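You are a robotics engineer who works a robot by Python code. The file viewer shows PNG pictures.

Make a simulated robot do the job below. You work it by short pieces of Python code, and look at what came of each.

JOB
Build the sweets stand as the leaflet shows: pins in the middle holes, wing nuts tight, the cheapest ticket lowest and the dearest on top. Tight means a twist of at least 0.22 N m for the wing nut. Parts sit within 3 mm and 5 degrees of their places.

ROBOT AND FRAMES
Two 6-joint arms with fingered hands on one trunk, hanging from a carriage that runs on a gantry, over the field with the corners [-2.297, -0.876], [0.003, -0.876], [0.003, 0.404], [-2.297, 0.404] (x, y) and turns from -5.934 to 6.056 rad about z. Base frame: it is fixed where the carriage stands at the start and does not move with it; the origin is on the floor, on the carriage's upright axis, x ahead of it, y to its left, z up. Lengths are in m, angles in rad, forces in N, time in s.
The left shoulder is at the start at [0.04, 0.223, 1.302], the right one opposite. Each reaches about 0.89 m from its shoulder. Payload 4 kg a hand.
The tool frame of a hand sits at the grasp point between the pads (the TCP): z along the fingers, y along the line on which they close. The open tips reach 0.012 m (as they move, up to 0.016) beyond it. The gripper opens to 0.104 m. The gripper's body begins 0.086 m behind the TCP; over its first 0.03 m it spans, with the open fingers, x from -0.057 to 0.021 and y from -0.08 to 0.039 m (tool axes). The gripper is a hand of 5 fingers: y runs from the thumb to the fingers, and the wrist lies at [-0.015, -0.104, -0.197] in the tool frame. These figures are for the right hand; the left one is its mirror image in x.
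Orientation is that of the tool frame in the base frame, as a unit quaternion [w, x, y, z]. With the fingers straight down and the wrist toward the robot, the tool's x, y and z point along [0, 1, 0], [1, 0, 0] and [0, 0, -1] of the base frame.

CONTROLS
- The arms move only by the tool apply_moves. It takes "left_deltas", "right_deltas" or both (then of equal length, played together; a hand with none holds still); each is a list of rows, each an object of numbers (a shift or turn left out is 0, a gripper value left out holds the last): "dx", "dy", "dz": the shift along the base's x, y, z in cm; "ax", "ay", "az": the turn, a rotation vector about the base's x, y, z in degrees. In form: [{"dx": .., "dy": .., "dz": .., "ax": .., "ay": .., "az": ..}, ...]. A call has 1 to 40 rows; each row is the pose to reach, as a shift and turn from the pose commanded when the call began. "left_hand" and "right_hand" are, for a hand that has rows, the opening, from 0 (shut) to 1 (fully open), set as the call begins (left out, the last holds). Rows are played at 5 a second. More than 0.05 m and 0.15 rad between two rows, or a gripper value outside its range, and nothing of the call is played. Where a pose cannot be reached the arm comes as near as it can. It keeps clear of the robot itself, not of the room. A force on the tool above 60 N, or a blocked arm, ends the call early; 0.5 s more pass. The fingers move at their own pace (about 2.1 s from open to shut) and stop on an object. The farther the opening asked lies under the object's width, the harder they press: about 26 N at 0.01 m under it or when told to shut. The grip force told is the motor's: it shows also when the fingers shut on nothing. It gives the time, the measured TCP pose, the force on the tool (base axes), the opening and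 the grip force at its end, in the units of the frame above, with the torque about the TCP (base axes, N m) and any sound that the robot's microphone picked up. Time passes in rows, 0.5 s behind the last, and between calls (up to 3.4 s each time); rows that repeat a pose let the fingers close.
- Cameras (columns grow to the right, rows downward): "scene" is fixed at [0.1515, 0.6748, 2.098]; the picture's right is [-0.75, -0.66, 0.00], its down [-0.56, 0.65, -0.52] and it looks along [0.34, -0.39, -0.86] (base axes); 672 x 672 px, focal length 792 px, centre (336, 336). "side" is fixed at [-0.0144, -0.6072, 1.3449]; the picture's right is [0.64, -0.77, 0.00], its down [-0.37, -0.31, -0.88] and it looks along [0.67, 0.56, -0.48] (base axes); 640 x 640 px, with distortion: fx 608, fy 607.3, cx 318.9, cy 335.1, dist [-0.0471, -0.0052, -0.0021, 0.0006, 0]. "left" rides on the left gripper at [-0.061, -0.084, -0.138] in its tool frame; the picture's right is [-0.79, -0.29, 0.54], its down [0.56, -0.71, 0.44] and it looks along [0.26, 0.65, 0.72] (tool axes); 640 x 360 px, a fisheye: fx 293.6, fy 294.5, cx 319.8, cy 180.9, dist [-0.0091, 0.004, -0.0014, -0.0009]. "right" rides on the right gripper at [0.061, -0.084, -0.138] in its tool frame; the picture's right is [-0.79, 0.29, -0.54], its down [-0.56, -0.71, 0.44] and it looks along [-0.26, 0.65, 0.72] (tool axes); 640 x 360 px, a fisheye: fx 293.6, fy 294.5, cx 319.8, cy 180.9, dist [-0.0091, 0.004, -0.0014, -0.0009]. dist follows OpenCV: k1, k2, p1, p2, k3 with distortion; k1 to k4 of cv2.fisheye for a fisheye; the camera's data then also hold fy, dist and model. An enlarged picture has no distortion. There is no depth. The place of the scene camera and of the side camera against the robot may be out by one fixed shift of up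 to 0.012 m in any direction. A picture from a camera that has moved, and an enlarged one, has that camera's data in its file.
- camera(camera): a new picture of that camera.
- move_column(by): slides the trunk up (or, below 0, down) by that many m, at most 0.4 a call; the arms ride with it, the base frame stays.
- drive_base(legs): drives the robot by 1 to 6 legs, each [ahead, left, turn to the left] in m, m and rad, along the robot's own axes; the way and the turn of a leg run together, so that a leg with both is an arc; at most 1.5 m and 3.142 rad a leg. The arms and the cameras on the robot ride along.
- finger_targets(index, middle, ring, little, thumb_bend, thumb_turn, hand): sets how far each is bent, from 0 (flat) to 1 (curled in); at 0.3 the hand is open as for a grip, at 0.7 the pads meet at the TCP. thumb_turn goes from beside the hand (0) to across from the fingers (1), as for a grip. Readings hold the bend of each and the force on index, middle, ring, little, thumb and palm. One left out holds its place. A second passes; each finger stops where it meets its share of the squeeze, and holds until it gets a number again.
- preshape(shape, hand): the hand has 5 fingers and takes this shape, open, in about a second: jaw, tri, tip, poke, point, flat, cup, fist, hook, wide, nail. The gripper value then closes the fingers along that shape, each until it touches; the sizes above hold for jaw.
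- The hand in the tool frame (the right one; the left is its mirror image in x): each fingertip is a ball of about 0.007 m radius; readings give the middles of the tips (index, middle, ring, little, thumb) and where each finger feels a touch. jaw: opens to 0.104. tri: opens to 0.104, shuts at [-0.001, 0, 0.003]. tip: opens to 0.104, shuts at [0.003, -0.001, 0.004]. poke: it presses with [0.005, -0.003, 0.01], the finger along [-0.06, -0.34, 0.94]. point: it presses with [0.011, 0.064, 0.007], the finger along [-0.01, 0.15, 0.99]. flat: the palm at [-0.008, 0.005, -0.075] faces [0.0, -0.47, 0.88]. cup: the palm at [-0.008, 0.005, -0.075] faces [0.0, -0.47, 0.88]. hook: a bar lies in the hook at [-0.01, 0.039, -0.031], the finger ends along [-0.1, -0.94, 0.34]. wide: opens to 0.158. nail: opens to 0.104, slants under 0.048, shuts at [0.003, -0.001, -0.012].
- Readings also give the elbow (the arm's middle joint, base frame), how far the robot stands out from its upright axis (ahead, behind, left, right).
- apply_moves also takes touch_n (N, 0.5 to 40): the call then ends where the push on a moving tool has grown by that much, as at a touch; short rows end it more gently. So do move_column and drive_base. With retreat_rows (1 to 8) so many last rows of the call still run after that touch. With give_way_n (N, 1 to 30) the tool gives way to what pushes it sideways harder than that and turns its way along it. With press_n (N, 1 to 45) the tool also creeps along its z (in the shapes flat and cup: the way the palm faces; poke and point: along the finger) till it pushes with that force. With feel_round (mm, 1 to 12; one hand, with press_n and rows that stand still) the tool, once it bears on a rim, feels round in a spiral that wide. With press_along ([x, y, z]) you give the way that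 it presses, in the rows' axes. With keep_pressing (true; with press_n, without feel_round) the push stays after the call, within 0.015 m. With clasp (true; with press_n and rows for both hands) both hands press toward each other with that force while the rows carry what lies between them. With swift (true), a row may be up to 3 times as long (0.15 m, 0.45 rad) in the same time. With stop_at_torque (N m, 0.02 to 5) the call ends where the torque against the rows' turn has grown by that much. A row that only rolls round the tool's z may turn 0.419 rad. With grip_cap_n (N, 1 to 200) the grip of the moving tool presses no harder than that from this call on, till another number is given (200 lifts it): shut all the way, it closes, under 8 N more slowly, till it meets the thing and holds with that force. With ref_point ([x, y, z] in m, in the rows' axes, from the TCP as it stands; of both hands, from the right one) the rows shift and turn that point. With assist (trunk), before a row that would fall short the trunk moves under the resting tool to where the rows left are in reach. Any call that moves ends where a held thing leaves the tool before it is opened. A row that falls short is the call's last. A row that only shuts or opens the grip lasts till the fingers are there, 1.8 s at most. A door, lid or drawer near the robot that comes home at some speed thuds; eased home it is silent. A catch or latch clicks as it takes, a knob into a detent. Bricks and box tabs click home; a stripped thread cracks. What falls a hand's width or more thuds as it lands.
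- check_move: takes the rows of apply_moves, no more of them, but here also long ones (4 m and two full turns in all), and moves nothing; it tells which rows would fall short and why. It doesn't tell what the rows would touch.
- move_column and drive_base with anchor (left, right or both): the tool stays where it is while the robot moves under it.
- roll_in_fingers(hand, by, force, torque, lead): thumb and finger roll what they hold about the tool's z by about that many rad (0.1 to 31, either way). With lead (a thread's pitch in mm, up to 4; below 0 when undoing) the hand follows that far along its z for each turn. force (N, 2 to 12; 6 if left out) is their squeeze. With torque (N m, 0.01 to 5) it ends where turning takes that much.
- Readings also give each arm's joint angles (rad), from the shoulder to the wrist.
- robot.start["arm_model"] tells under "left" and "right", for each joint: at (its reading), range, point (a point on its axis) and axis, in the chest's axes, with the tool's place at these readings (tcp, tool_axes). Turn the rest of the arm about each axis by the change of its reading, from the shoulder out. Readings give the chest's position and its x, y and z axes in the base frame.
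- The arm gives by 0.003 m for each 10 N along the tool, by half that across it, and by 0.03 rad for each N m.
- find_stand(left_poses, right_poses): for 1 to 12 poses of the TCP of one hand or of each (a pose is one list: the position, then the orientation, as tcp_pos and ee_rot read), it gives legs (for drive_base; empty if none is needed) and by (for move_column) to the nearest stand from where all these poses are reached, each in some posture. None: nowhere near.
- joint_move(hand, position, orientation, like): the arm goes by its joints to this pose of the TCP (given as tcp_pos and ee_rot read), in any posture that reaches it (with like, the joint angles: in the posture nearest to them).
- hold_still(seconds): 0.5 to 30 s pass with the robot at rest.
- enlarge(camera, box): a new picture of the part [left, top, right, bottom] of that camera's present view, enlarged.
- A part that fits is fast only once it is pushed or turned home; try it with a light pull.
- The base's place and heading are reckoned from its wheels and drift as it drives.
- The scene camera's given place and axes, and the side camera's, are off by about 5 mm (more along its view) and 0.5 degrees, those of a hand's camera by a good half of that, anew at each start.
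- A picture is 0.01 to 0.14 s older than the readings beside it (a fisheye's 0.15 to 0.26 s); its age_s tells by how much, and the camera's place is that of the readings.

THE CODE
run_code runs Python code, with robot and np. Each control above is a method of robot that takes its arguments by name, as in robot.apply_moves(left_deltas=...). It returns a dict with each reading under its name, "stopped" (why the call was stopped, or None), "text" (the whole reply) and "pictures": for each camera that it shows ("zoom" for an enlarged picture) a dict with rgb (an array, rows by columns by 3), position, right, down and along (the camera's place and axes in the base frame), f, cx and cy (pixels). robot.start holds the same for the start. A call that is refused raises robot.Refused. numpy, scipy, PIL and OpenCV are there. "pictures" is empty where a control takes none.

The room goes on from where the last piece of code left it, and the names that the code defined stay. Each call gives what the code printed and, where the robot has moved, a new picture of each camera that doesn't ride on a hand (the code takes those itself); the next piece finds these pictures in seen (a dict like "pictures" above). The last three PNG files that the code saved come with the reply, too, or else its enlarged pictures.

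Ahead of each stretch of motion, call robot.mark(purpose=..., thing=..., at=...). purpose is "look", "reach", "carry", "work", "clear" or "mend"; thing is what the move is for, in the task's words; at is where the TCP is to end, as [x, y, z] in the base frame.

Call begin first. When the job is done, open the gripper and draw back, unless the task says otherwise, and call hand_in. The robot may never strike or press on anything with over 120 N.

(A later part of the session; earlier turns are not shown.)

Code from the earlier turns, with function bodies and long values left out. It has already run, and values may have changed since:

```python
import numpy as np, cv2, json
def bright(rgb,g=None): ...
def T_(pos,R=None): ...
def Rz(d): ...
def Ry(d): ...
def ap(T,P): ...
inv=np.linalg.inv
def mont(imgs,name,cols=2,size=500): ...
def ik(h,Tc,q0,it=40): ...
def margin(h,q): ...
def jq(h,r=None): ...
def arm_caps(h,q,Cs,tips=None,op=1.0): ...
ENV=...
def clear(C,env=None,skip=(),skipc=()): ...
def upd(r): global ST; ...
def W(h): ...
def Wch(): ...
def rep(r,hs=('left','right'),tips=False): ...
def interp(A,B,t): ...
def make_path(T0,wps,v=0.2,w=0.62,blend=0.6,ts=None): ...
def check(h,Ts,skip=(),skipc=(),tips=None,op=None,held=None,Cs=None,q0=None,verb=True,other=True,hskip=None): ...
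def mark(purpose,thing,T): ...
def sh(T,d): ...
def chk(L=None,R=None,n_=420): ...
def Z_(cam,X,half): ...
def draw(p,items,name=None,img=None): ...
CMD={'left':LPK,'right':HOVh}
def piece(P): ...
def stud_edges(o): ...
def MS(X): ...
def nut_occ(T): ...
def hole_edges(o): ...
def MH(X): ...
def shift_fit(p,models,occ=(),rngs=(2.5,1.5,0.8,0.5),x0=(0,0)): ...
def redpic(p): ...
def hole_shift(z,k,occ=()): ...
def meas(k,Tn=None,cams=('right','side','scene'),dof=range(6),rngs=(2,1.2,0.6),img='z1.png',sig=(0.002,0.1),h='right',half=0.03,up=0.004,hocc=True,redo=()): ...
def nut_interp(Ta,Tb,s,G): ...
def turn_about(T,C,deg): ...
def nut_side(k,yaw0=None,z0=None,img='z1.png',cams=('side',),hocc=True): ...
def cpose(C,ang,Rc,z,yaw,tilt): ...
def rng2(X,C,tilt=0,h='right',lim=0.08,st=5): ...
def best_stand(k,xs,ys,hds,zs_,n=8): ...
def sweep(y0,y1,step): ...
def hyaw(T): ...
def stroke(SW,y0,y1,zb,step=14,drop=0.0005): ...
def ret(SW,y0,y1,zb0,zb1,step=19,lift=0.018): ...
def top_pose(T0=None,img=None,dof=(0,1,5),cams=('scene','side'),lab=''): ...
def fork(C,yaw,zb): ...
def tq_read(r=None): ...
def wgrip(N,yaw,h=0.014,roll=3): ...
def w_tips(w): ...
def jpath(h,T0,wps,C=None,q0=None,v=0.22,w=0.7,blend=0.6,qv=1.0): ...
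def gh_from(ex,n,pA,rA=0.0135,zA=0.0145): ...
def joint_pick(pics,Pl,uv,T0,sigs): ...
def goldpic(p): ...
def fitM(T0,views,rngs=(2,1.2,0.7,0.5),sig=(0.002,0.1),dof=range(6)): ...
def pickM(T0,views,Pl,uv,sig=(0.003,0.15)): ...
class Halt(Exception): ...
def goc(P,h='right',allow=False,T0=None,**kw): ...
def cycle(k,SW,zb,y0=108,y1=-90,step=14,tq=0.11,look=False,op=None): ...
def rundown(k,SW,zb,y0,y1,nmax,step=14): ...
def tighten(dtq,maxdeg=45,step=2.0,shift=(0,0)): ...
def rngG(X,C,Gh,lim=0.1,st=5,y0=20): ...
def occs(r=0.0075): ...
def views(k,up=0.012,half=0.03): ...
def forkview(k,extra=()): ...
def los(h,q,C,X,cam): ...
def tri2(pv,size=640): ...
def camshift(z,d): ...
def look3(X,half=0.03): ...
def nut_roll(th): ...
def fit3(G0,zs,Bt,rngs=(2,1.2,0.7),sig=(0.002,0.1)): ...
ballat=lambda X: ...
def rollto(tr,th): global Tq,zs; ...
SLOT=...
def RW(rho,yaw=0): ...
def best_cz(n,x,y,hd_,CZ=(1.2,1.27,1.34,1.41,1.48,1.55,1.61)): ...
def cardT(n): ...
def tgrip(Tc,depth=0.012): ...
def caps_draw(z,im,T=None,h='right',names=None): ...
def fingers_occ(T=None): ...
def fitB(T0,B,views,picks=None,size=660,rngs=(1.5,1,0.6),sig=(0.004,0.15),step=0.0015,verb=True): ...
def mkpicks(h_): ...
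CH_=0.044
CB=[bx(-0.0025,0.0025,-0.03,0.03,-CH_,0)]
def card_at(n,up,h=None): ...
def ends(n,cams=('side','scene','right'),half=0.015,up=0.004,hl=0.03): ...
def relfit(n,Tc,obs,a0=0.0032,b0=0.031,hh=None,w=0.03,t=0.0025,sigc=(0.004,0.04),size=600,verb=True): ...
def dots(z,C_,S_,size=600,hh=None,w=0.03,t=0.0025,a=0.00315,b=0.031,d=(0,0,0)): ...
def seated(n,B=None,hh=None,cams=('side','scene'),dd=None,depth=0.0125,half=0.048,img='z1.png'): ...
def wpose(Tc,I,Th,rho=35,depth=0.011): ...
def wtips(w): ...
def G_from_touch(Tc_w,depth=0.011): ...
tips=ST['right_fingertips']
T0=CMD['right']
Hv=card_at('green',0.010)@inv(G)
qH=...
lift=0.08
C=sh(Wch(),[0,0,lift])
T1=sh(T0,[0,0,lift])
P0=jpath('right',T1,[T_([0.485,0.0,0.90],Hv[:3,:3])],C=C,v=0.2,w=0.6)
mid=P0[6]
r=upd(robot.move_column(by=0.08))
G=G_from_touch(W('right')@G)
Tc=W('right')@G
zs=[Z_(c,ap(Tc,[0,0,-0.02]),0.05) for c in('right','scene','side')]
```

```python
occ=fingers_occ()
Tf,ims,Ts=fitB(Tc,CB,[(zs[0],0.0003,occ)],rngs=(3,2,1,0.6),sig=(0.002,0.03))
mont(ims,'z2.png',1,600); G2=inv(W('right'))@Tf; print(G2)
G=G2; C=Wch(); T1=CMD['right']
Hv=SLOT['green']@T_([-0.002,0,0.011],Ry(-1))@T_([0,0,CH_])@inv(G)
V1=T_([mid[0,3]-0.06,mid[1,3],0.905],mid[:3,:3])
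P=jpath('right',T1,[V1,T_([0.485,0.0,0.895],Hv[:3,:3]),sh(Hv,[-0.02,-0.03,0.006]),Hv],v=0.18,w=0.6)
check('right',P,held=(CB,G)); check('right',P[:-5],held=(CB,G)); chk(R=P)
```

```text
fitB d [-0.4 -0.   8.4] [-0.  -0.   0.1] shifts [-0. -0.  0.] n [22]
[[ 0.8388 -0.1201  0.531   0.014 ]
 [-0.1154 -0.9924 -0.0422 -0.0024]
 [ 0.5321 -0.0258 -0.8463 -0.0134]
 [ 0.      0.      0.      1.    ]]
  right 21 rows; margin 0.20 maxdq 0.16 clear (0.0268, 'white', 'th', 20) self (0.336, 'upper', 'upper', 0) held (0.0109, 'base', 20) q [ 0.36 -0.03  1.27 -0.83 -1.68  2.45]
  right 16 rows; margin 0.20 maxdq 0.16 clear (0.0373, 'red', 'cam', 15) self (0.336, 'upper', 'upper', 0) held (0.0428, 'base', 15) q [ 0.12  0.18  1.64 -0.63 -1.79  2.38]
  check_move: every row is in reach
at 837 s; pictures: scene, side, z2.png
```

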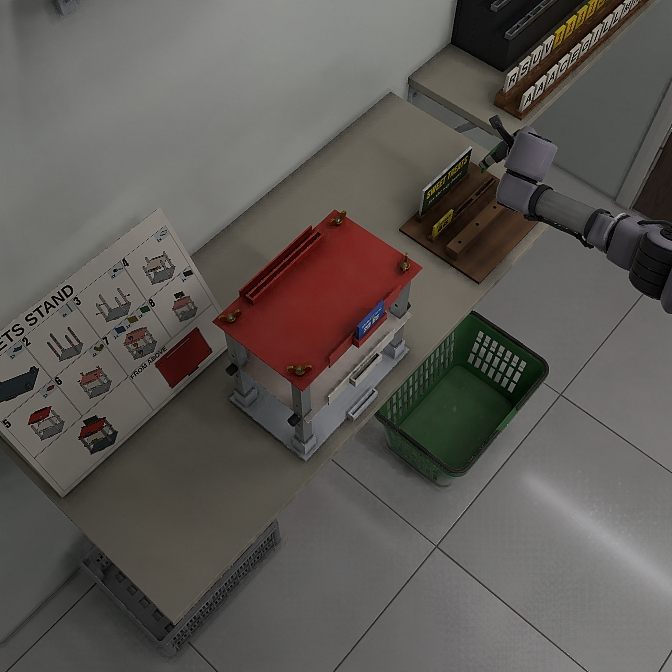

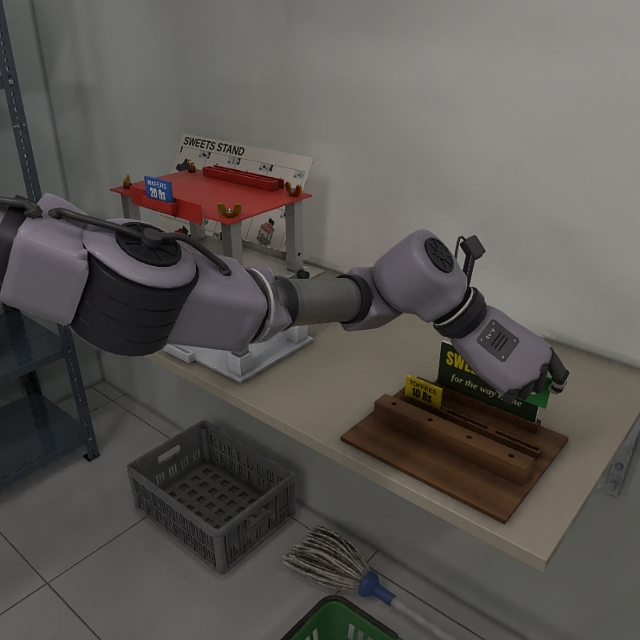

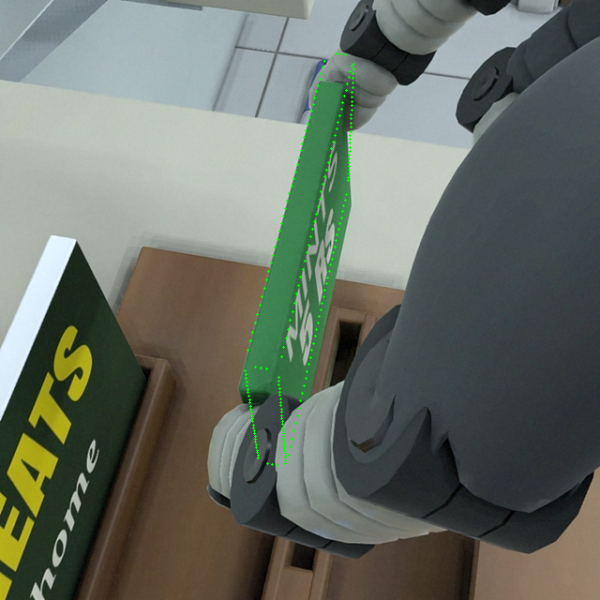

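```python
pk=[([[0.0025,-0.03,0],[-0.0025,-0.03,0],[0.0025,0.03,0],[-0.0025,0.03,0],[-0.0025,-0.03,-CH_]],[(319,82),(346,84),(238,387),(272,391),(351,201)])]
Tf,ims,Ts=fitB(Tc,CB,[(zs[0],0.0001,occ)],picks=pk,size=600,rngs=(),sig=(0.0015,0.03))
mont(ims,'z2.png',1,600); G=inv(W('right'))@Tf; print(G)
assert np.linalg.norm(Tf[:3,3]-Tc[:3,3])<0.003
Hv=SLOT['green']@T_([-0.002,0,0.011],Ry(-1))@T_([0,0,CH_])@inv(G)
P=jpath('right',T1,[V1,T_([0.485,0.0,0.895],Hv[:3,:3]),sh(Hv,[-0.02,-0.03,0.006]),Hv],v=0.18,w=0.6)
check('right',P,held=(CB,G)); assert chk(R=P)
r=goc(P,tips=True)
Tc=W('right')@G
zs=[Z_(c,ap(SLOT['green'],[0,0,0.015]),0.05) for c in('right','scene','side')]
mont([dots(z,Tc,SLOT['green']) for z in zs],'z3.png',3,600)
```

```text
picks res [ 0.5 -0.9  0.1 -0.3  0.5 -0.2 -0.3  0.6 -0.6  0.8]
  fitB d [ 1.4 -0.2 -0.9] [-1.1  2.1 -0.1] shifts [ 0. -0. -0.] n 
[[ 0.8189 -0.1269  0.5597  0.0102]
 [-0.1099 -0.9919 -0.0641 -0.0018]
 [ 0.5633 -0.009  -0.8262 -0.0049]
 [ 0.      0.      0.      1.    ]]
  right 21 rows; margin 0.23 maxdq 0.16 clear (0.0245, 'white', 'th', 20) self (0.336, 'upper', 'upper', 0) held (0.0109, 'base', 20) q [ 0.34 -0.03  1.33 -0.84 -1.67  2.45]
  check_move: every row is in reach
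t 841.1 stopped: None
  right [0.5189 0.1593 0.8656] F [0.6, -0.9, -0.5] M [-0.01, 0.02, 0.03] w 0.0547 grip 8.3 tip ff [6.9, 0.0, 0.0, 0.0, 7.2, 0.0]
   tips [[0.0082, 0.0335, 0.0032], [-0.0104, -0.0025, -0.0591], [-0.0271, -0.0044, -0.0661], [-0.0429, -0.0071, -0.0705], [-0.0012, -0.0371, 0.0027]] bend [0.5, 1.0, 1.0, 1.0, 0.48, 1.0]
   right_touch: [[0.0075, 0.0277, 0.0044], -, -, -, [0.0001, -0.0312, 0.0027]] | right joints allow a turn about the tool's z of: [0.698, -5.236]
at 841 s; pictures: scene, side, z2.png, z3.png
```

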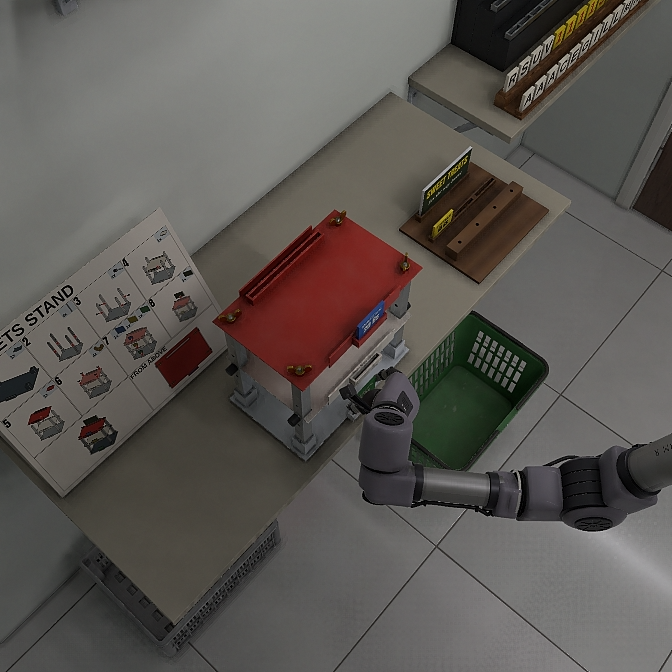

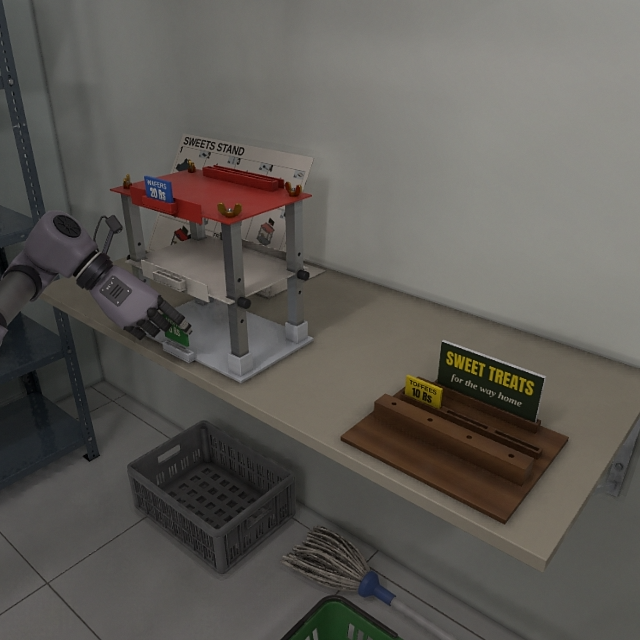

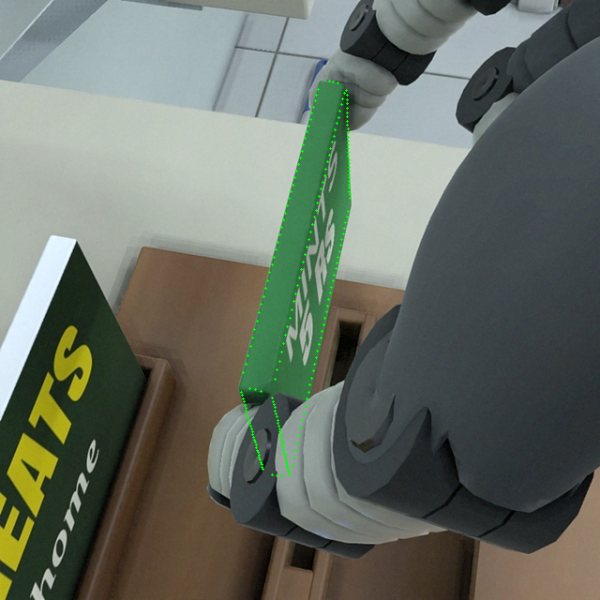

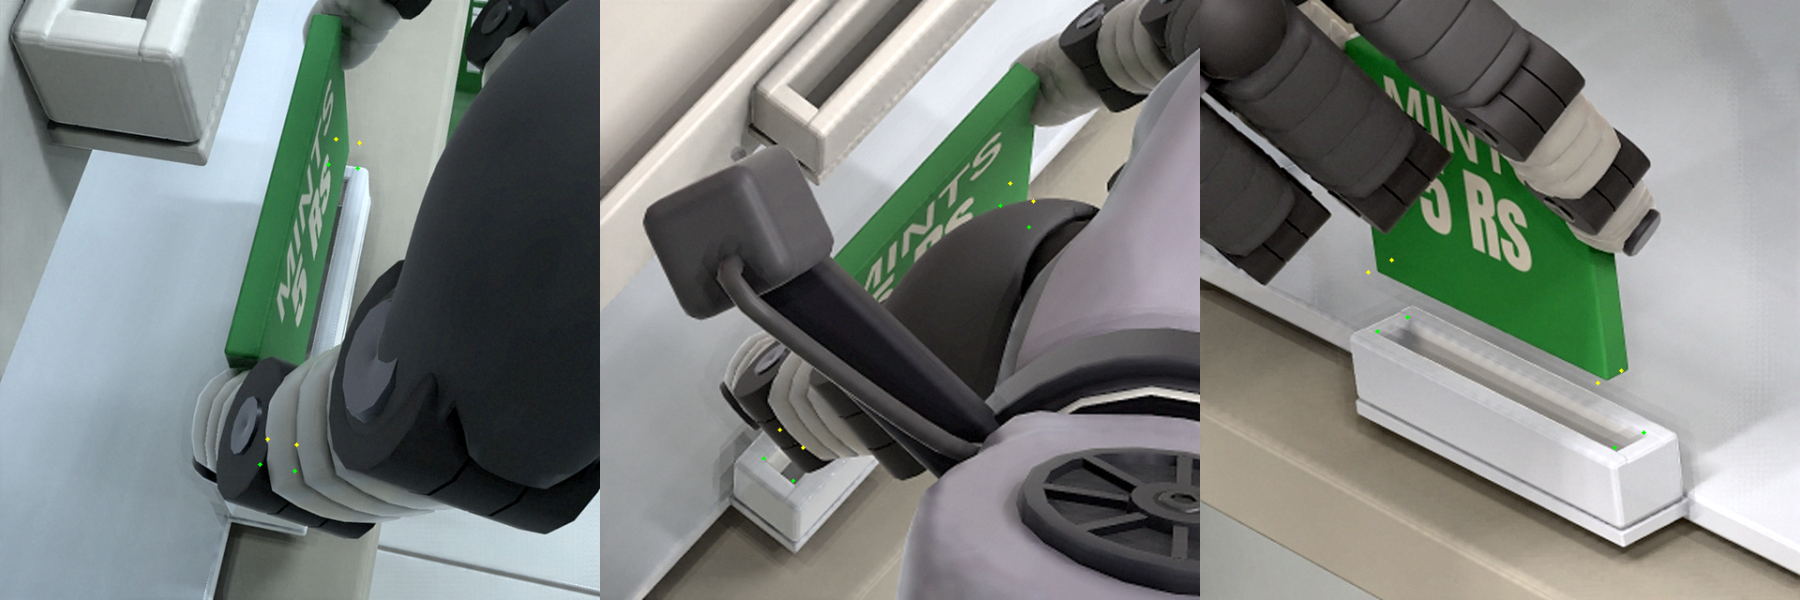

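```python
E=ends('green',half=0.016,up=0.005)
E['top']=Z_('right',ap(Tc,[0,0,-0.02]),0.04); E['sc']=Z_('scene',ap(Tc,[0,-0.02,-0.02]),0.03)
keys=[('side',1),('side',-1),('right',-1),('scene',1),'sc','top']
mont([np.ascontiguousarray(bright(E[k]['rgb'])) for k in keys],'z1.png',3,600)
```

```text
at 841 s; pictures: z1.png
```

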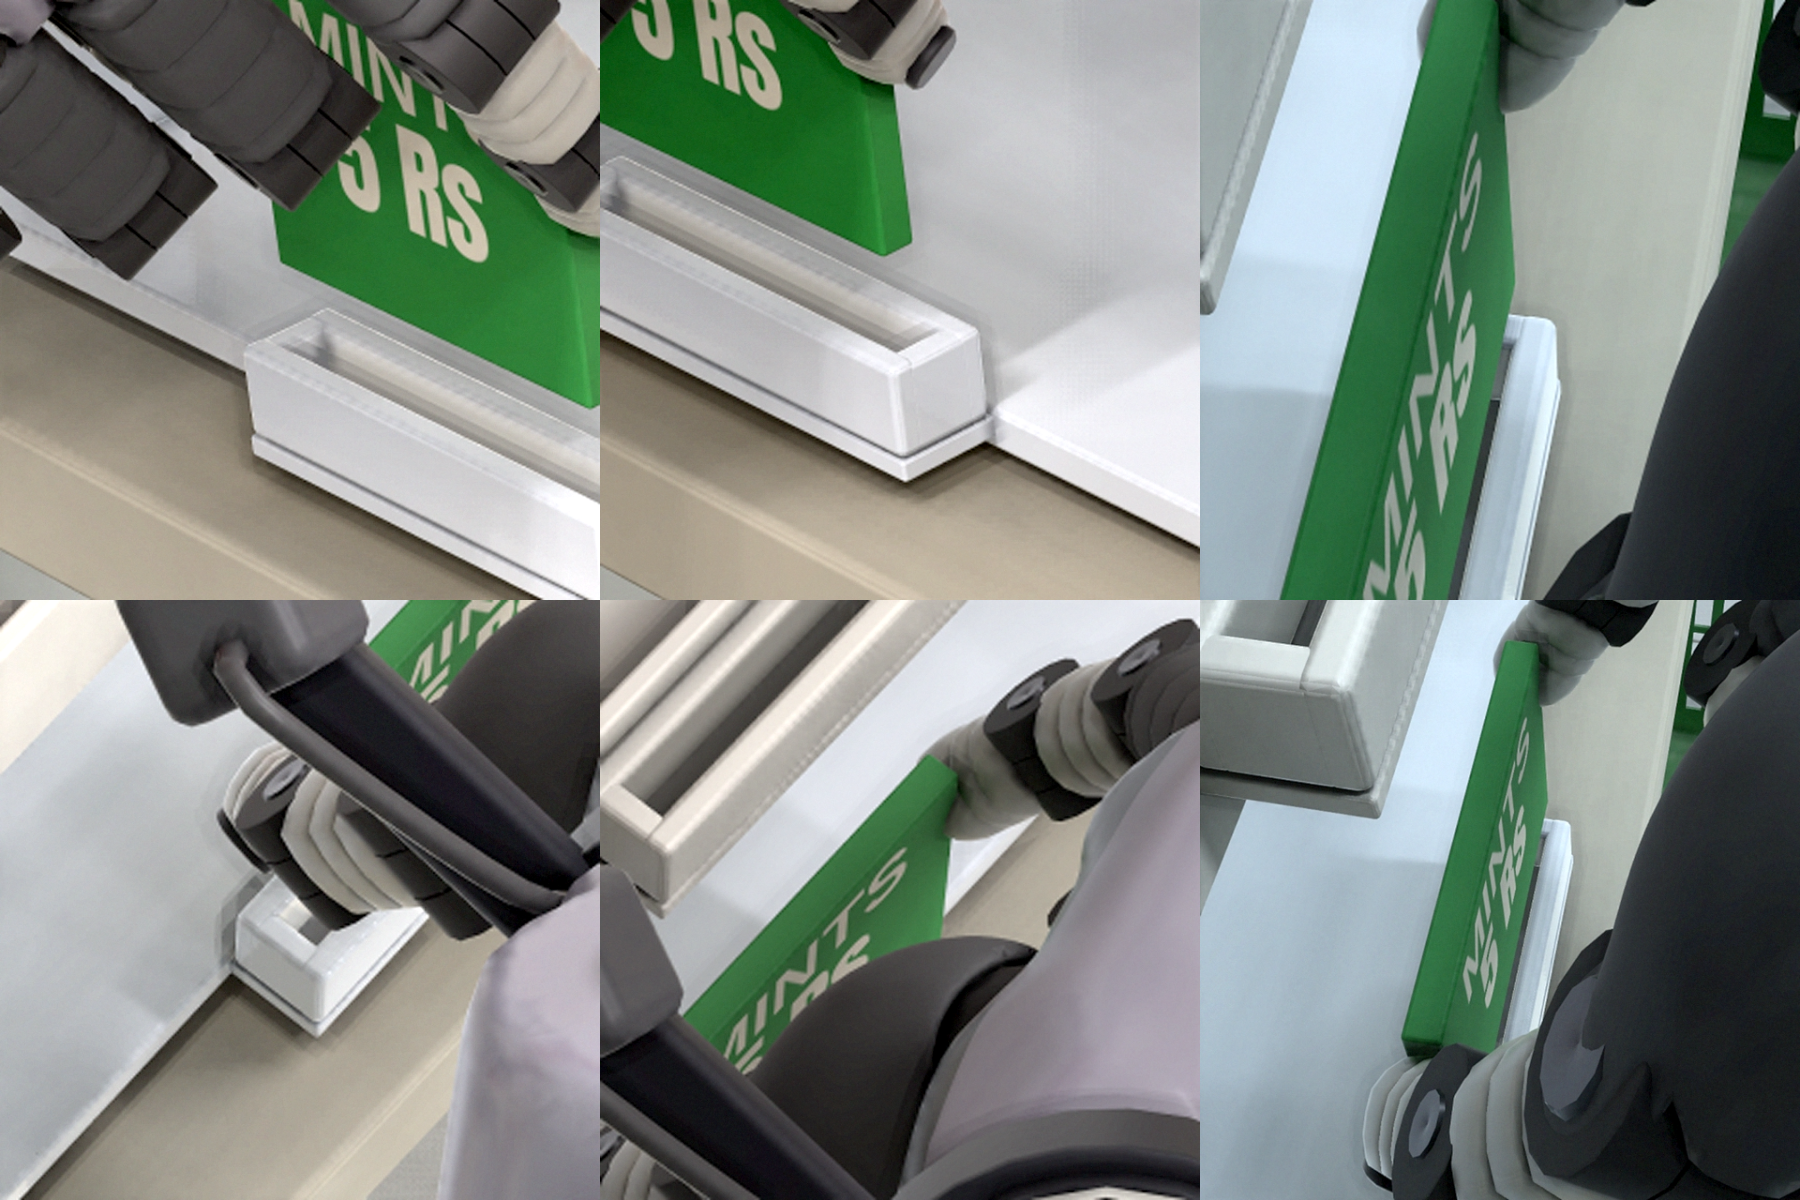

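```python
obs=[(E[('side',1)],'C',(-1,1,1),(279,263)),(E[('side',1)],'C',(-1,-1,1),(591,408)),(E[('side',1)],'S',(-1,1,0),(280,344)),(E[('side',1)],'S',(1,1,0),(324,323)),
(E[('side',-1)],'C',(-1,-1,1),(284,256)),(E[('side',-1)],'C',(1,-1,1),(312,243)),(E[('side',-1)],'S',(-1,-1,0),(297,351)),(E[('side',-1)],'S',(1,-1,0),(338,331)),
(E[('right',-1)],'C',(-1,-1,1),(315,277)),(E[('right',-1)],'S',(-1,-1,0),(313,345)),
(E[('scene',1)],'S',(1,1,0),(275,317)),(E[('scene',1)],'S',(-1,1,0),(315,346)),
(E['sc'],'C',(1,-1,0),(333,154)),(E['sc'],'C',(-1,-1,0),(357,175)),
(E['top'],'C',(1,-1,0),(306,41)),(E['top'],'C',(-1,-1,0),(337,43)),(E['top'],'C',(1,1,0),(201,440)),(E['top'],'C',(-1,1,0),(244,445)),(E['top'],'C',(-1,-1,1),(347,203)),(E['top'],'S',(-1,-1,0),(345,236))]
Cf,Sf=relfit('green',Tc,obs)
print(np.round(inv(Sf)@Cf,4))
```

```text
res [-0.1  0.  -0.2  0.2  0.4  0.1 -0.   0.3 -0.2  0.1  0.3 -0.2  0.  -0.3 -0.  -0.4 -0.1  0.2  0.  -0.1 -0.1  0.  -0.1  0.2 -0.1 -0.4  0.8 -0.  -0.1 -0.   0.2
  0.3  0.  -0.1 -0.2  0.2 -0.1 -0.7  0.3 -0.1]
  slot 6.4 x 61.7 yaw +0.27 {'right': [1.5, 1.8, -2.3], 'scene': [-0.2, 0.6, -0.9], 'side': [0.1, -0.6, -0.1]}
  card bottom in slot frame: left [-0.94 29.24 12.53] right [ -1.17 -30.76  13.09] lean -0.4 sd [0.15 0.15 0.2 ]
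[[ 1.      0.0038 -0.0061 -0.0013]
 [-0.0037  0.9999  0.0094 -0.0003]
 [ 0.0062 -0.0094  0.9999  0.0568]
 [ 0.      0.      0.      1.    ]]
at 841 s; pictures: none, as the robot has not moved
```

```python
Dc=Sf@T_([0,0,0.0028+CH_])@inv(Cf); T2=Dc@CMD['right']
P=make_path(CMD['right'],[T2],ts=[0.6],blend=0.2); check('right',P,held=(CB,G))
r=goc(P,touch_n=2.0)
C2=Dc@Cf
E=ends('green',cams=('side','right'),half=0.012,up=0.002)
E['top']=Z_('right',ap(C2,[0,0,-0.02]),0.04)
keys=[('side',1),('side',-1),('right',-1)]
mont([np.ascontiguousarray(bright(E[k]['rgb'])) for k in keys]+[dots(E[k],C2,Sf,d=(0.0001,-0.0006,-0.0001) if k[0]=='side' else (0.0015,0.0018,-0.0023)) for k in keys],'z1.png',3,600)
```

```text
right 4 rows; margin 0.34 maxdq 0.01 clear (0.0253, 'white', 'th', 0) self (0.336, 'upper', 'upper', 0) held (0.0007, 'base', 3) q [ 0.34 -0.03  1.3  -0.83 -1.65  2.47]
t 842.2 stopped: None
  right [0.5196 0.1599 0.8551] F [-0.2, -0.7, 0.2] M [-0.01, 0.05, -0.01] w 0.0547 grip 7.5 tip ff [7.1, 0.0, 0.1, 0.0, 7.2, 0.1]
   right_touch: [[0.0079, 0.0277, 0.0046], -, -, -, [0.0016, -0.0316, 0.0026]] | right joints allow a turn about the tool's z of: [0.698, -5.236]
at 842 s; pictures: scene, side, z1.png
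```

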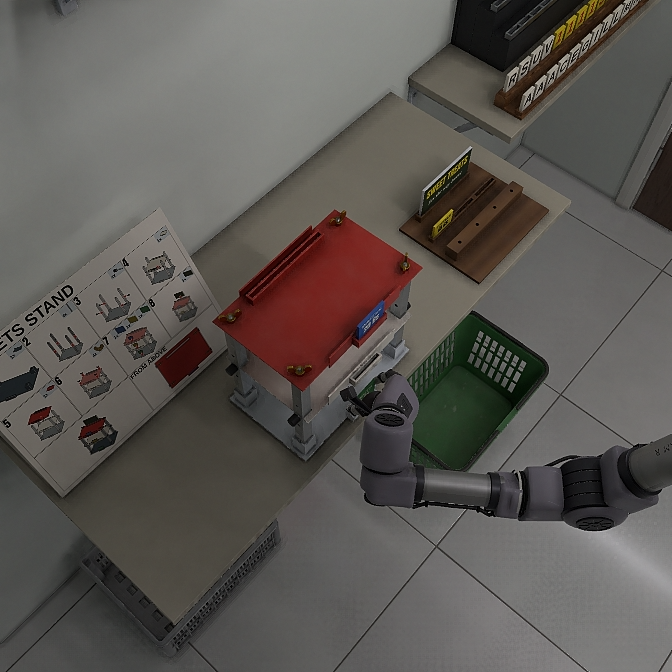

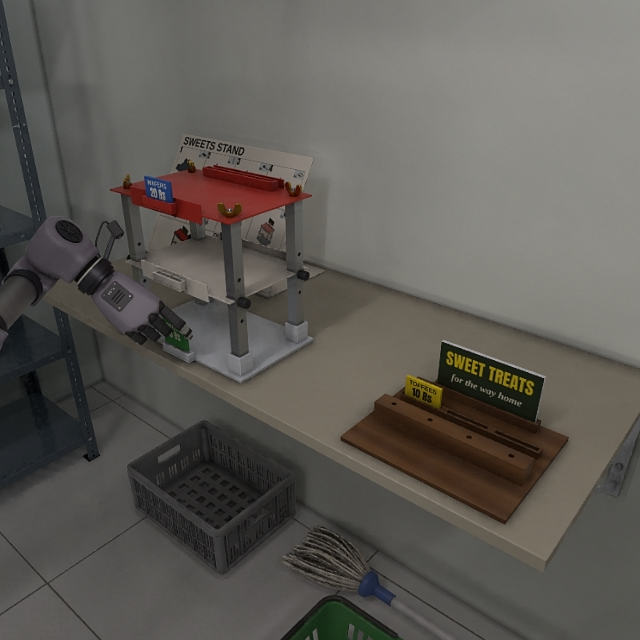

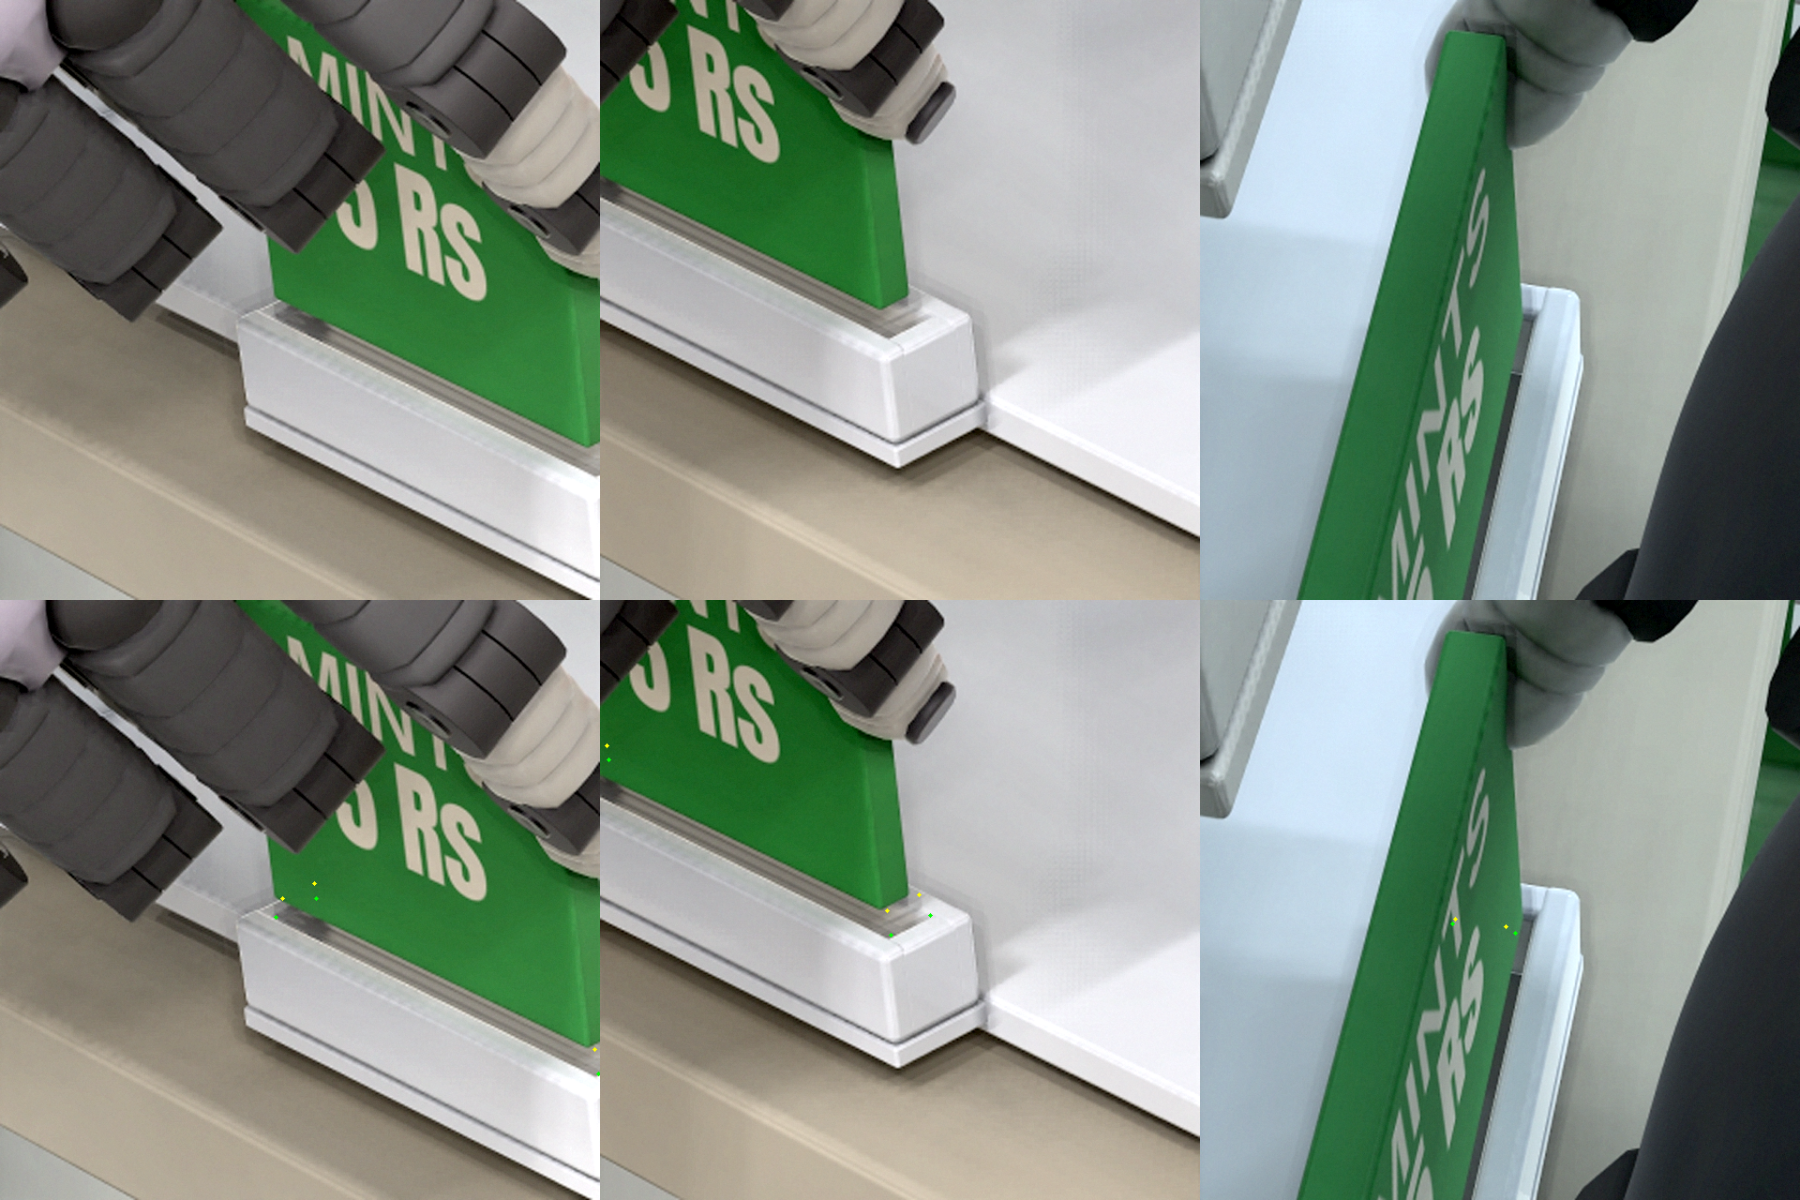

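```python
obs=[(E[('side',1)],'C',(-1,1,1),(275,299)),(E[('side',1)],'C',(-1,-1,1),(588,448)),(E[('side',1)],'S',(-1,1,0),(275,316)),
(E[('side',-1)],'C',(-1,-1,1),(281,310)),(E[('side',-1)],'C',(1,-1,1),(308,296)),(E[('side',-1)],'S',(-1,-1,0),(290,337)),(E[('side',-1)],'S',(1,-1,0),(331,316)),
(E[('right',-1)],'C',(-1,-1,1),(323,315)),(E[('right',-1)],'S',(-1,-1,0),(335,319)),(E[('right',-1)],'C',(1,-1,0),(245,31)),(E[('right',-1)],'C',(-1,-1,0),(303,36))]
Cf2,Sf2=relfit('green',C2,obs,sigc=(0.002,0.008),b0=0.0309)
```

```text
res [ 0.  -0.  -0.   0.  -0.   0.1 -0.1  0.   0.5 -0.2 -0.2  0.  -0.  -0.   0.1  0.1 -0.2 -0.1 -0.1 -0.1  0.1  0.1]
  slot 6.7 x 62.4 yaw -0.13 {'right': [0.2, 1.1, -0.3], 'side': [0.2, -0.4, -0.3]}
  card bottom in slot frame: left [-0.9  30.53  2.82] right [ -0.3  -29.46   2.93] lean 0.4 sd [0.25 0.29 0.21]
at 842 s; pictures: none, as the robot has not moved
```

```python
Dc2=Sf2@T_([0,0,0.0025+CH_])@inv(Cf2); T3=Dc2@CMD['right']; T3=interp(sh(CMD['right'],[0,0,-0.0004]),T3,0.9)
mark('work','green ticket (5 Rs) into the base holder',sh(T3,[0,0,-0.0155]))
P=[T3]+[sh(T3,[0,0,-d]) for d in (0.001,0.003,0.006,0.009,0.012,0.0145,0.0165)]
r=goc(P,touch_n=2.5,allow=True,tips=True); print(W('right')[:3,3]-T3[:3,3])
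E=ends('green',cams=('side','right'),half=0.012,up=0.002)
mont([np.ascontiguousarray(bright(E[k]['rgb'])) for k in keys],'z1.png',3,600)
```

```text
t 844.0 stopped: None
  right [0.5215 0.1593 0.8402] F [0.0, -0.4, 2.0] M [-0.02, -0.01, 0.04] w 0.0553 grip 7.6 tip ff [6.9, 0.0, 0.0, 0.1, 7.0, 0.0]
   tips [[0.0074, 0.0325, 0.0035], [-0.0104, -0.0025, -0.0591], [-0.0271, -0.0044, -0.0661], [-0.0429, -0.0071, -0.0705], [-0.0015, -0.037, 0.0023]] bend [0.5, 1.0, 1.0, 1.0, 0.47, 1.0]
   right_touch: [[0.0086, 0.0279, 0.0046], -, -, -, [-0.0003, -0.0326, 0.0033]] | right joints allow a turn about the tool's z of: [0.524, -5.236]
[ 0.0013  0.0002 -0.0136]
at 844 s; pictures: scene, side, z1.png
```

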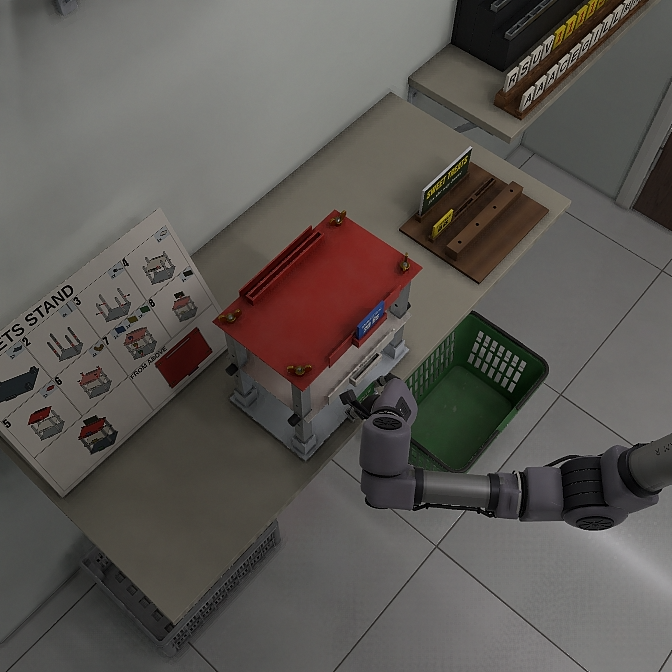

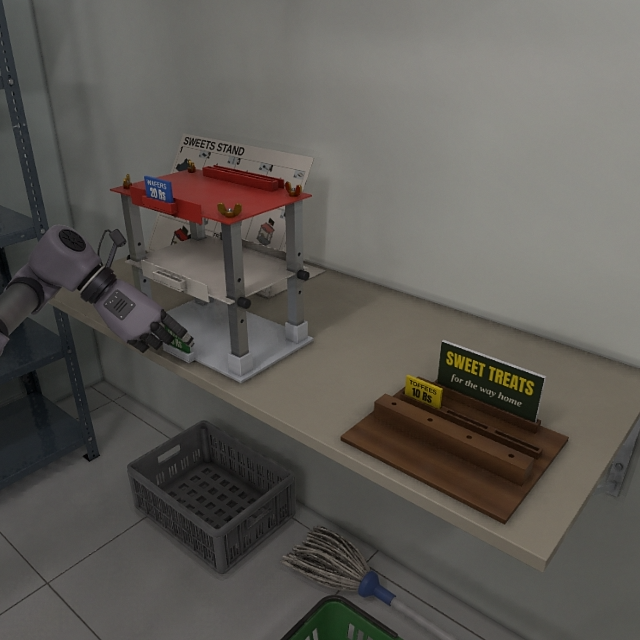

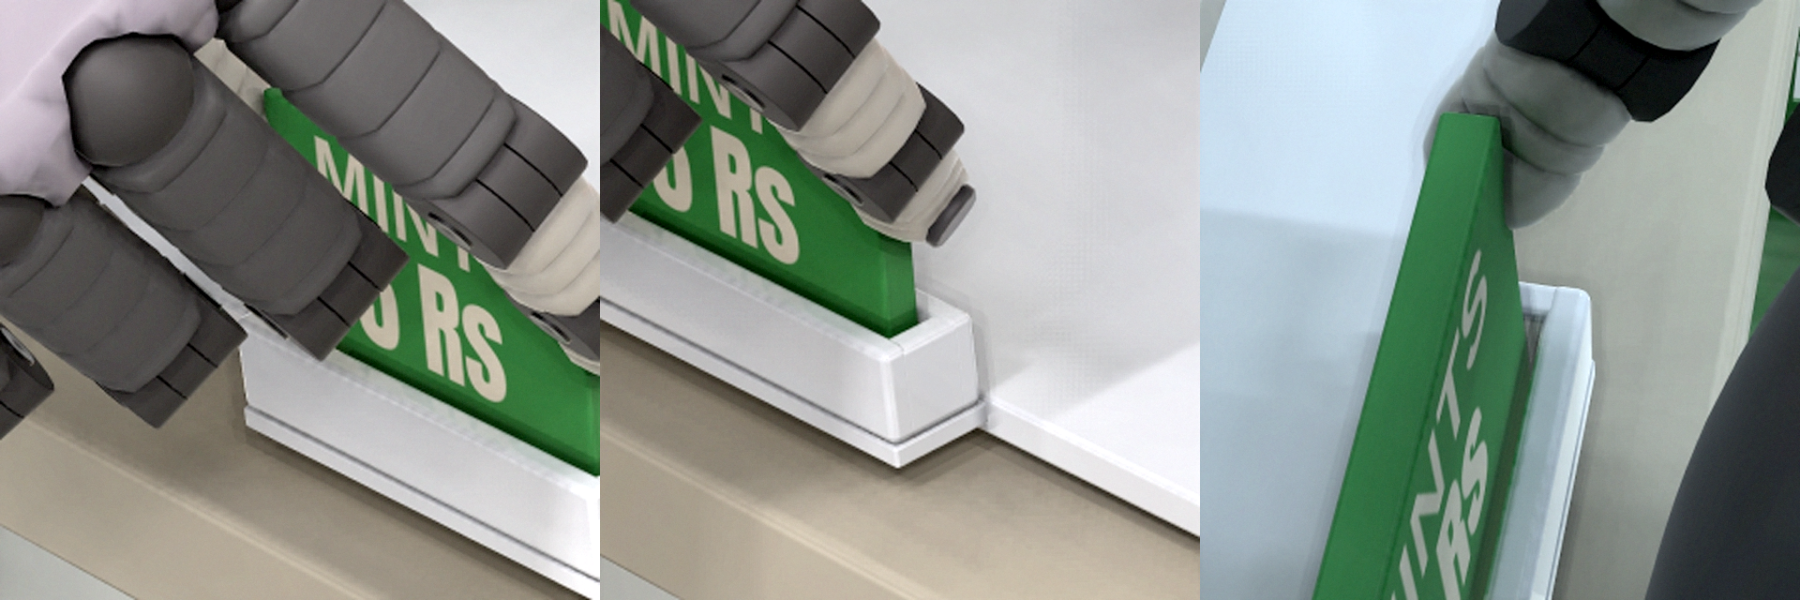

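```python
ENV['green']=(CB,card_at('green',-0.0126))
Ty=cardT('yellow'); I2=(0.0084,0.0345,0.0036); Th2=(-0.0003,-0.0365,0.0028)
Dy=T_([-0.002,0.0005,-0.0005])
C=Wch(); print(C[:3,3])
for rho in (35,33,30):
    Gy=wpose(Dy@Ty,I2,Th2,rho=rho)
    for cz in (1.29,1.26,1.23):
        C_=C.copy(); C_[2,3]=cz; out=[]
        for T in (Gy,sh(Gy,[-0.004,0,0.04])):
            q,ok=ik('right',inv(C_)@T,np.array([0.1,0.8,1.0,0.2,-1.1,2.2]),100); out.append((ok,round(margin('right',q),2),np.round(q,2).tolist()))
        print(rho,cz,out)
```

```text
[-0.1406  0.1797  1.2936]
35 1.29 [(True, np.float64(0.55), [0.2, 0.78, 0.9, -0.04, -1.09, 2.39]), (True, np.float64(0.59), [0.11, 0.87, 1.1, 0.06, -1.21, 2.41])]
35 1.26 [(True, np.float64(0.61), [0.15, 0.84, 1.03, 0.03, -1.18, 2.39]), (True, np.float64(0.58), [0.06, 0.94, 1.19, 0.13, -1.28, 2.42])]
35 1.23 [(True, np.float64(0.6), [0.11, 0.91, 1.14, 0.1, -1.25, 2.4]), (True, np.float64(0.56), [0.02, 1.02, 1.28, 0.21, -1.34, 2.44])]
33 1.29 [(True, np.float64(0.53), [0.23, 0.78, 0.88, -0.03, -1.11, 2.35]), (True, np.float64(0.64), [0.14, 0.87, 1.08, 0.07, -1.23, 2.36])]
33 1.26 [(True, np.float64(0.66), [0.18, 0.84, 1.01, 0.04, -1.2, 2.34]), (True, np.float64(0.63), [0.1, 0.93, 1.17, 0.14, -1.31, 2.37])]
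33 1.23 [(True, np.float64(0.65), [0.14, 0.9, 1.12, 0.1, -1.28, 2.35]), (True, np.float64(0.62), [0.06, 1.0, 1.26, 0.22, -1.37, 2.38])]
30 1.29 [(True, np.float64(0.49), [0.28, 0.78, 0.84, -0.02, -1.13, 2.28]), (True, np.float64(0.69), [0.19, 0.86, 1.04, 0.08, -1.27, 2.29])]
30 1.26 [(True, np.float64(0.62), [0.23, 0.83, 0.97, 0.05, -1.23, 2.27]), (True, np.float64(0.67), [0.15, 0.92, 1.14, 0.15, -1.34, 2.3])]
30 1.23 [(True, np.float64(0.7), [0.19, 0.89, 1.08, 0.11, -1.31, 2.28]), (True, np.float64(0.6), [0.12, 0.99, 1.22, 0.21, -1.41, 2.31])]
at 844 s; pictures: none, as the robot has not moved
```

```python
Gy=wpose(Dy@Ty,I2,Th2,rho=35); Hy=sh(Gy,[-0.003,0,0.03])
T0=CMD['right']; T0r=sh(T0,[0,0,0.0015])
B1=sh(T0r,[-0.022,0,0.004])
Pa=[T0r,T0r]+make_path(T0r,[B1],ts=[0.6],blend=0.2)
Pb=jpath('right',T0r,[B1,T_([0.492,0.10,0.865],T0[:3,:3]),T_([0.50,0.0,0.895],T0[:3,:3]),T_([0.575,-0.17,0.905],Rz(8)@Gy[:3,:3]),Hy],v=0.2,w=0.6,blend=0.8)
P=[T0r]+make_path(T0r,[B1],ts=[0.5],blend=0.2)[:2]
Pb=jpath('right',P[-1],[T_([0.493,0.13,0.855],T0[:3,:3]),T_([0.50,0.0,0.895],T0[:3,:3]),T_([0.575,-0.17,0.905],Rz(8)@Gy[:3,:3]),Hy],v=0.2,w=0.6,blend=0.6)
P=P+Pb; print(np.round([p[:3,3] for p in P],3).tolist())
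check('right',P,tips=wtips(0.075)); check('right',P,tips=wtips(0.075),skip=('green',)); check('right',P[6:],tips=wtips(0.075)); chk(R=P)
for i,p in enumerate(P[:8]): print(i,np.round(ap(inv(ENV['green'][1])@p,np.array(wtips(0.075))[[0,4]])*1000,1).tolist())
```

```text
[[0.52, 0.159, 0.839], [0.517, 0.159, 0.839], [0.509, 0.159, 0.841], [0.506, 0.152, 0.844], [0.503, 0.135, 0.848], [0.5, 0.106, 0.855], [0.498, 0.069, 0.865], [0.501, 0.032, 0.875], [0.507, -0.002, 0.882], [0.516, -0.036, 0.885], [0.53, -0.072, 0.884], [0.545, -0.108, 0.885], [0.561, -0.141, 0.891], [0.583, -0.17, 0.897], [0.608, -0.2, 0.901], [0.63, -0.226, 0.895], [0.643, -0.241, 0.883], [0.649, -0.247, 0.874], [0.652, -0.249, 0.87]]
  right 19 rows; margin 0.25 maxdq 0.17 clear (0.0019, 'green', 'th', 0) self (0.336, 'upper', 'upper', 0) held (9,) q [ 0.14  0.84  1.04  0.03 -1.17  2.4 ]
  right 19 rows; margin 0.25 maxdq 0.17 clear (0.0126, 'base', 't0', 0) self (0.336, 'upper', 'upper', 0) held (9,) q [ 0.14  0.84  1.04  0.03 -1.17  2.4 ]
  right 13 rows; margin 0.25 maxdq 0.32 clear (0.0148, 'yellow', 't0', 12) self (0.336, 'upper', 'upper', 0) held (9,) q [ 0.14  0.84  1.04  0.03 -1.17  2.4 ]
  check_move: every row is in reach
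0 [[-0.6, -45.9, -15.7], [1.9, 43.3, -11.8]]
1 [[-4.0, -45.9, -15.1], [-1.5, 43.4, -11.2]]
2 [[-11.6, -45.8, -13.7], [-9.1, 43.5, -9.8]]
3 [[-14.9, -52.4, -10.9], [-12.3, 36.8, -7.0]]
4 [[-18.9, -70.1, -6.5], [-15.7, 19.1, -2.5]]
5 [[-22.7, -99.2, 0.1], [-18.4, -10.0, 4.2]]
6 [[-25.0, -135.6, 10.1], [-20.2, -46.5, 14.4]]
7 [[-22.5, -172.6, 20.4], [-18.0, -83.5, 24.7]]
at 844 s; pictures: scene, side
```

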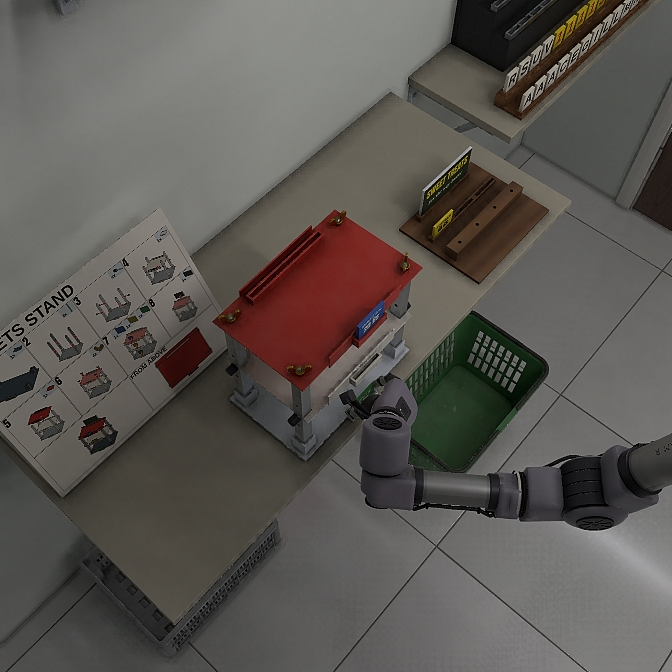

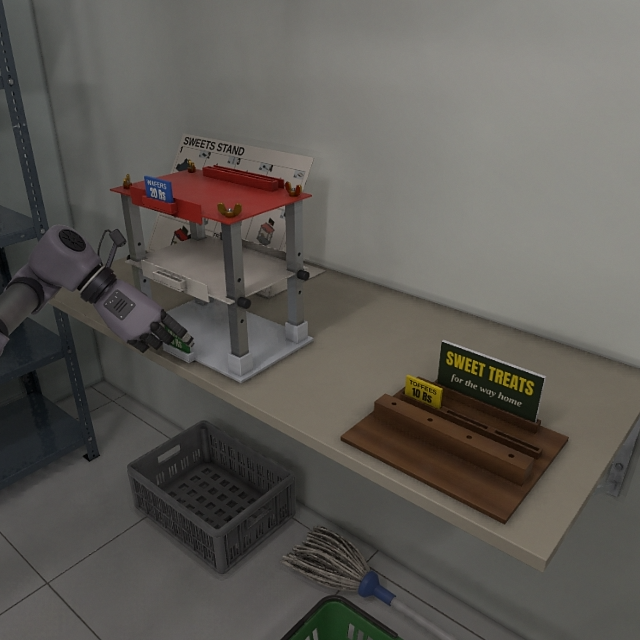

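```python
Pa=[T0r,T0r,sh(T0r,[-0.001,0,0]),sh(T0r,[-0.007,0,0.001]),sh(T0r,[-0.016,0,0.003]),sh(T0r,[-0.025,-0.002,0.006])]
Pb=jpath('right',Pa[-1],[T_([0.488,0.13,0.858],T0[:3,:3]),T_([0.50,0.0,0.895],T0[:3,:3]),T_([0.575,-0.17,0.905],Rz(8)@Gy[:3,:3]),Hy],v=0.2,w=0.6,blend=0.6)
P=Pa+Pb
check('right',P[5:],tips=wtips(0.075)); assert chk(R=P)
for i,p in enumerate(P[4:10]): print(i,np.round(ap(inv(ENV['green'][1])@p,np.array(wtips(0.075))[[0,4]])*1000,1).tolist())
mark('clear','green ticket (5 Rs)',Pa[-1])
r=goc(Pa,right_hand=0.72)
mark('reach','yellow ticket (10 Rs)',Hy)
r=goc(Pb,tips=True)
Tgs=seated('green',cams=('side','scene'))
```

```text
right 17 rows; margin 0.25 maxdq 0.17 clear (0.0148, 'yellow', 't0', 16) self (0.3355, 'upper', 'upper', 0) held (9,) q [ 0.14  0.84  1.04  0.03 -1.17  2.4 ]
  check_move: every row is in reach
0 [[-16.6, -45.7, -12.7], [-14.1, 43.5, -8.8]]
1 [[-25.6, -47.6, -9.7], [-23.1, 41.6, -5.8]]
2 [[-27.1, -54.9, -6.9], [-24.5, 34.4, -3.0]]
3 [[-28.3, -73.1, -2.8], [-25.0, 16.1, 1.2]]
4 [[-28.7, -102.5, 3.3], [-24.4, -13.4, 7.5]]
5 [[-27.8, -139.2, 12.8], [-23.1, -50.0, 17.1]]
t 845.7 stopped: None
  right [0.4951 0.1566 0.8468] F [0.6, -0.9, 0.1] M [0.01, -0.02, 0.0] w 0.0773 grip 0.0 tip ff [0.0, 0.0, 0.0, 0.1, 0.1, 0.0]
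   right joints allow a turn about the tool's z of: [0.524, -5.236]
t 849.4 stopped: None
  right [ 0.6511 -0.2484  0.8718] F [0.2, -0.3, 0.4] M [0.0, -0.07, 0.0] w 0.0774 grip 0.1 tip ff [0.0, 0.0, 0.1, 0.0, 0.0, 0.1]
   tips [[0.0095, 0.0437, 0.0043], [-0.0101, -0.0047, -0.047], [-0.0261, -0.0069, -0.0553], [-0.0421, -0.0094, -0.0623], [0.0, -0.046, 0.0032]] bend [0.42, 0.93, 0.95, 0.96, 0.4, 0.99]
   right joints allow a turn about the tool's z of: [0.873, -1.222]
  green bottom middle in slot frame [ -0.4   1.8 -13.6] lean 0.2 roll -1.4 yaw 0.5
at 849 s; pictures: scene, side, z1.png
```

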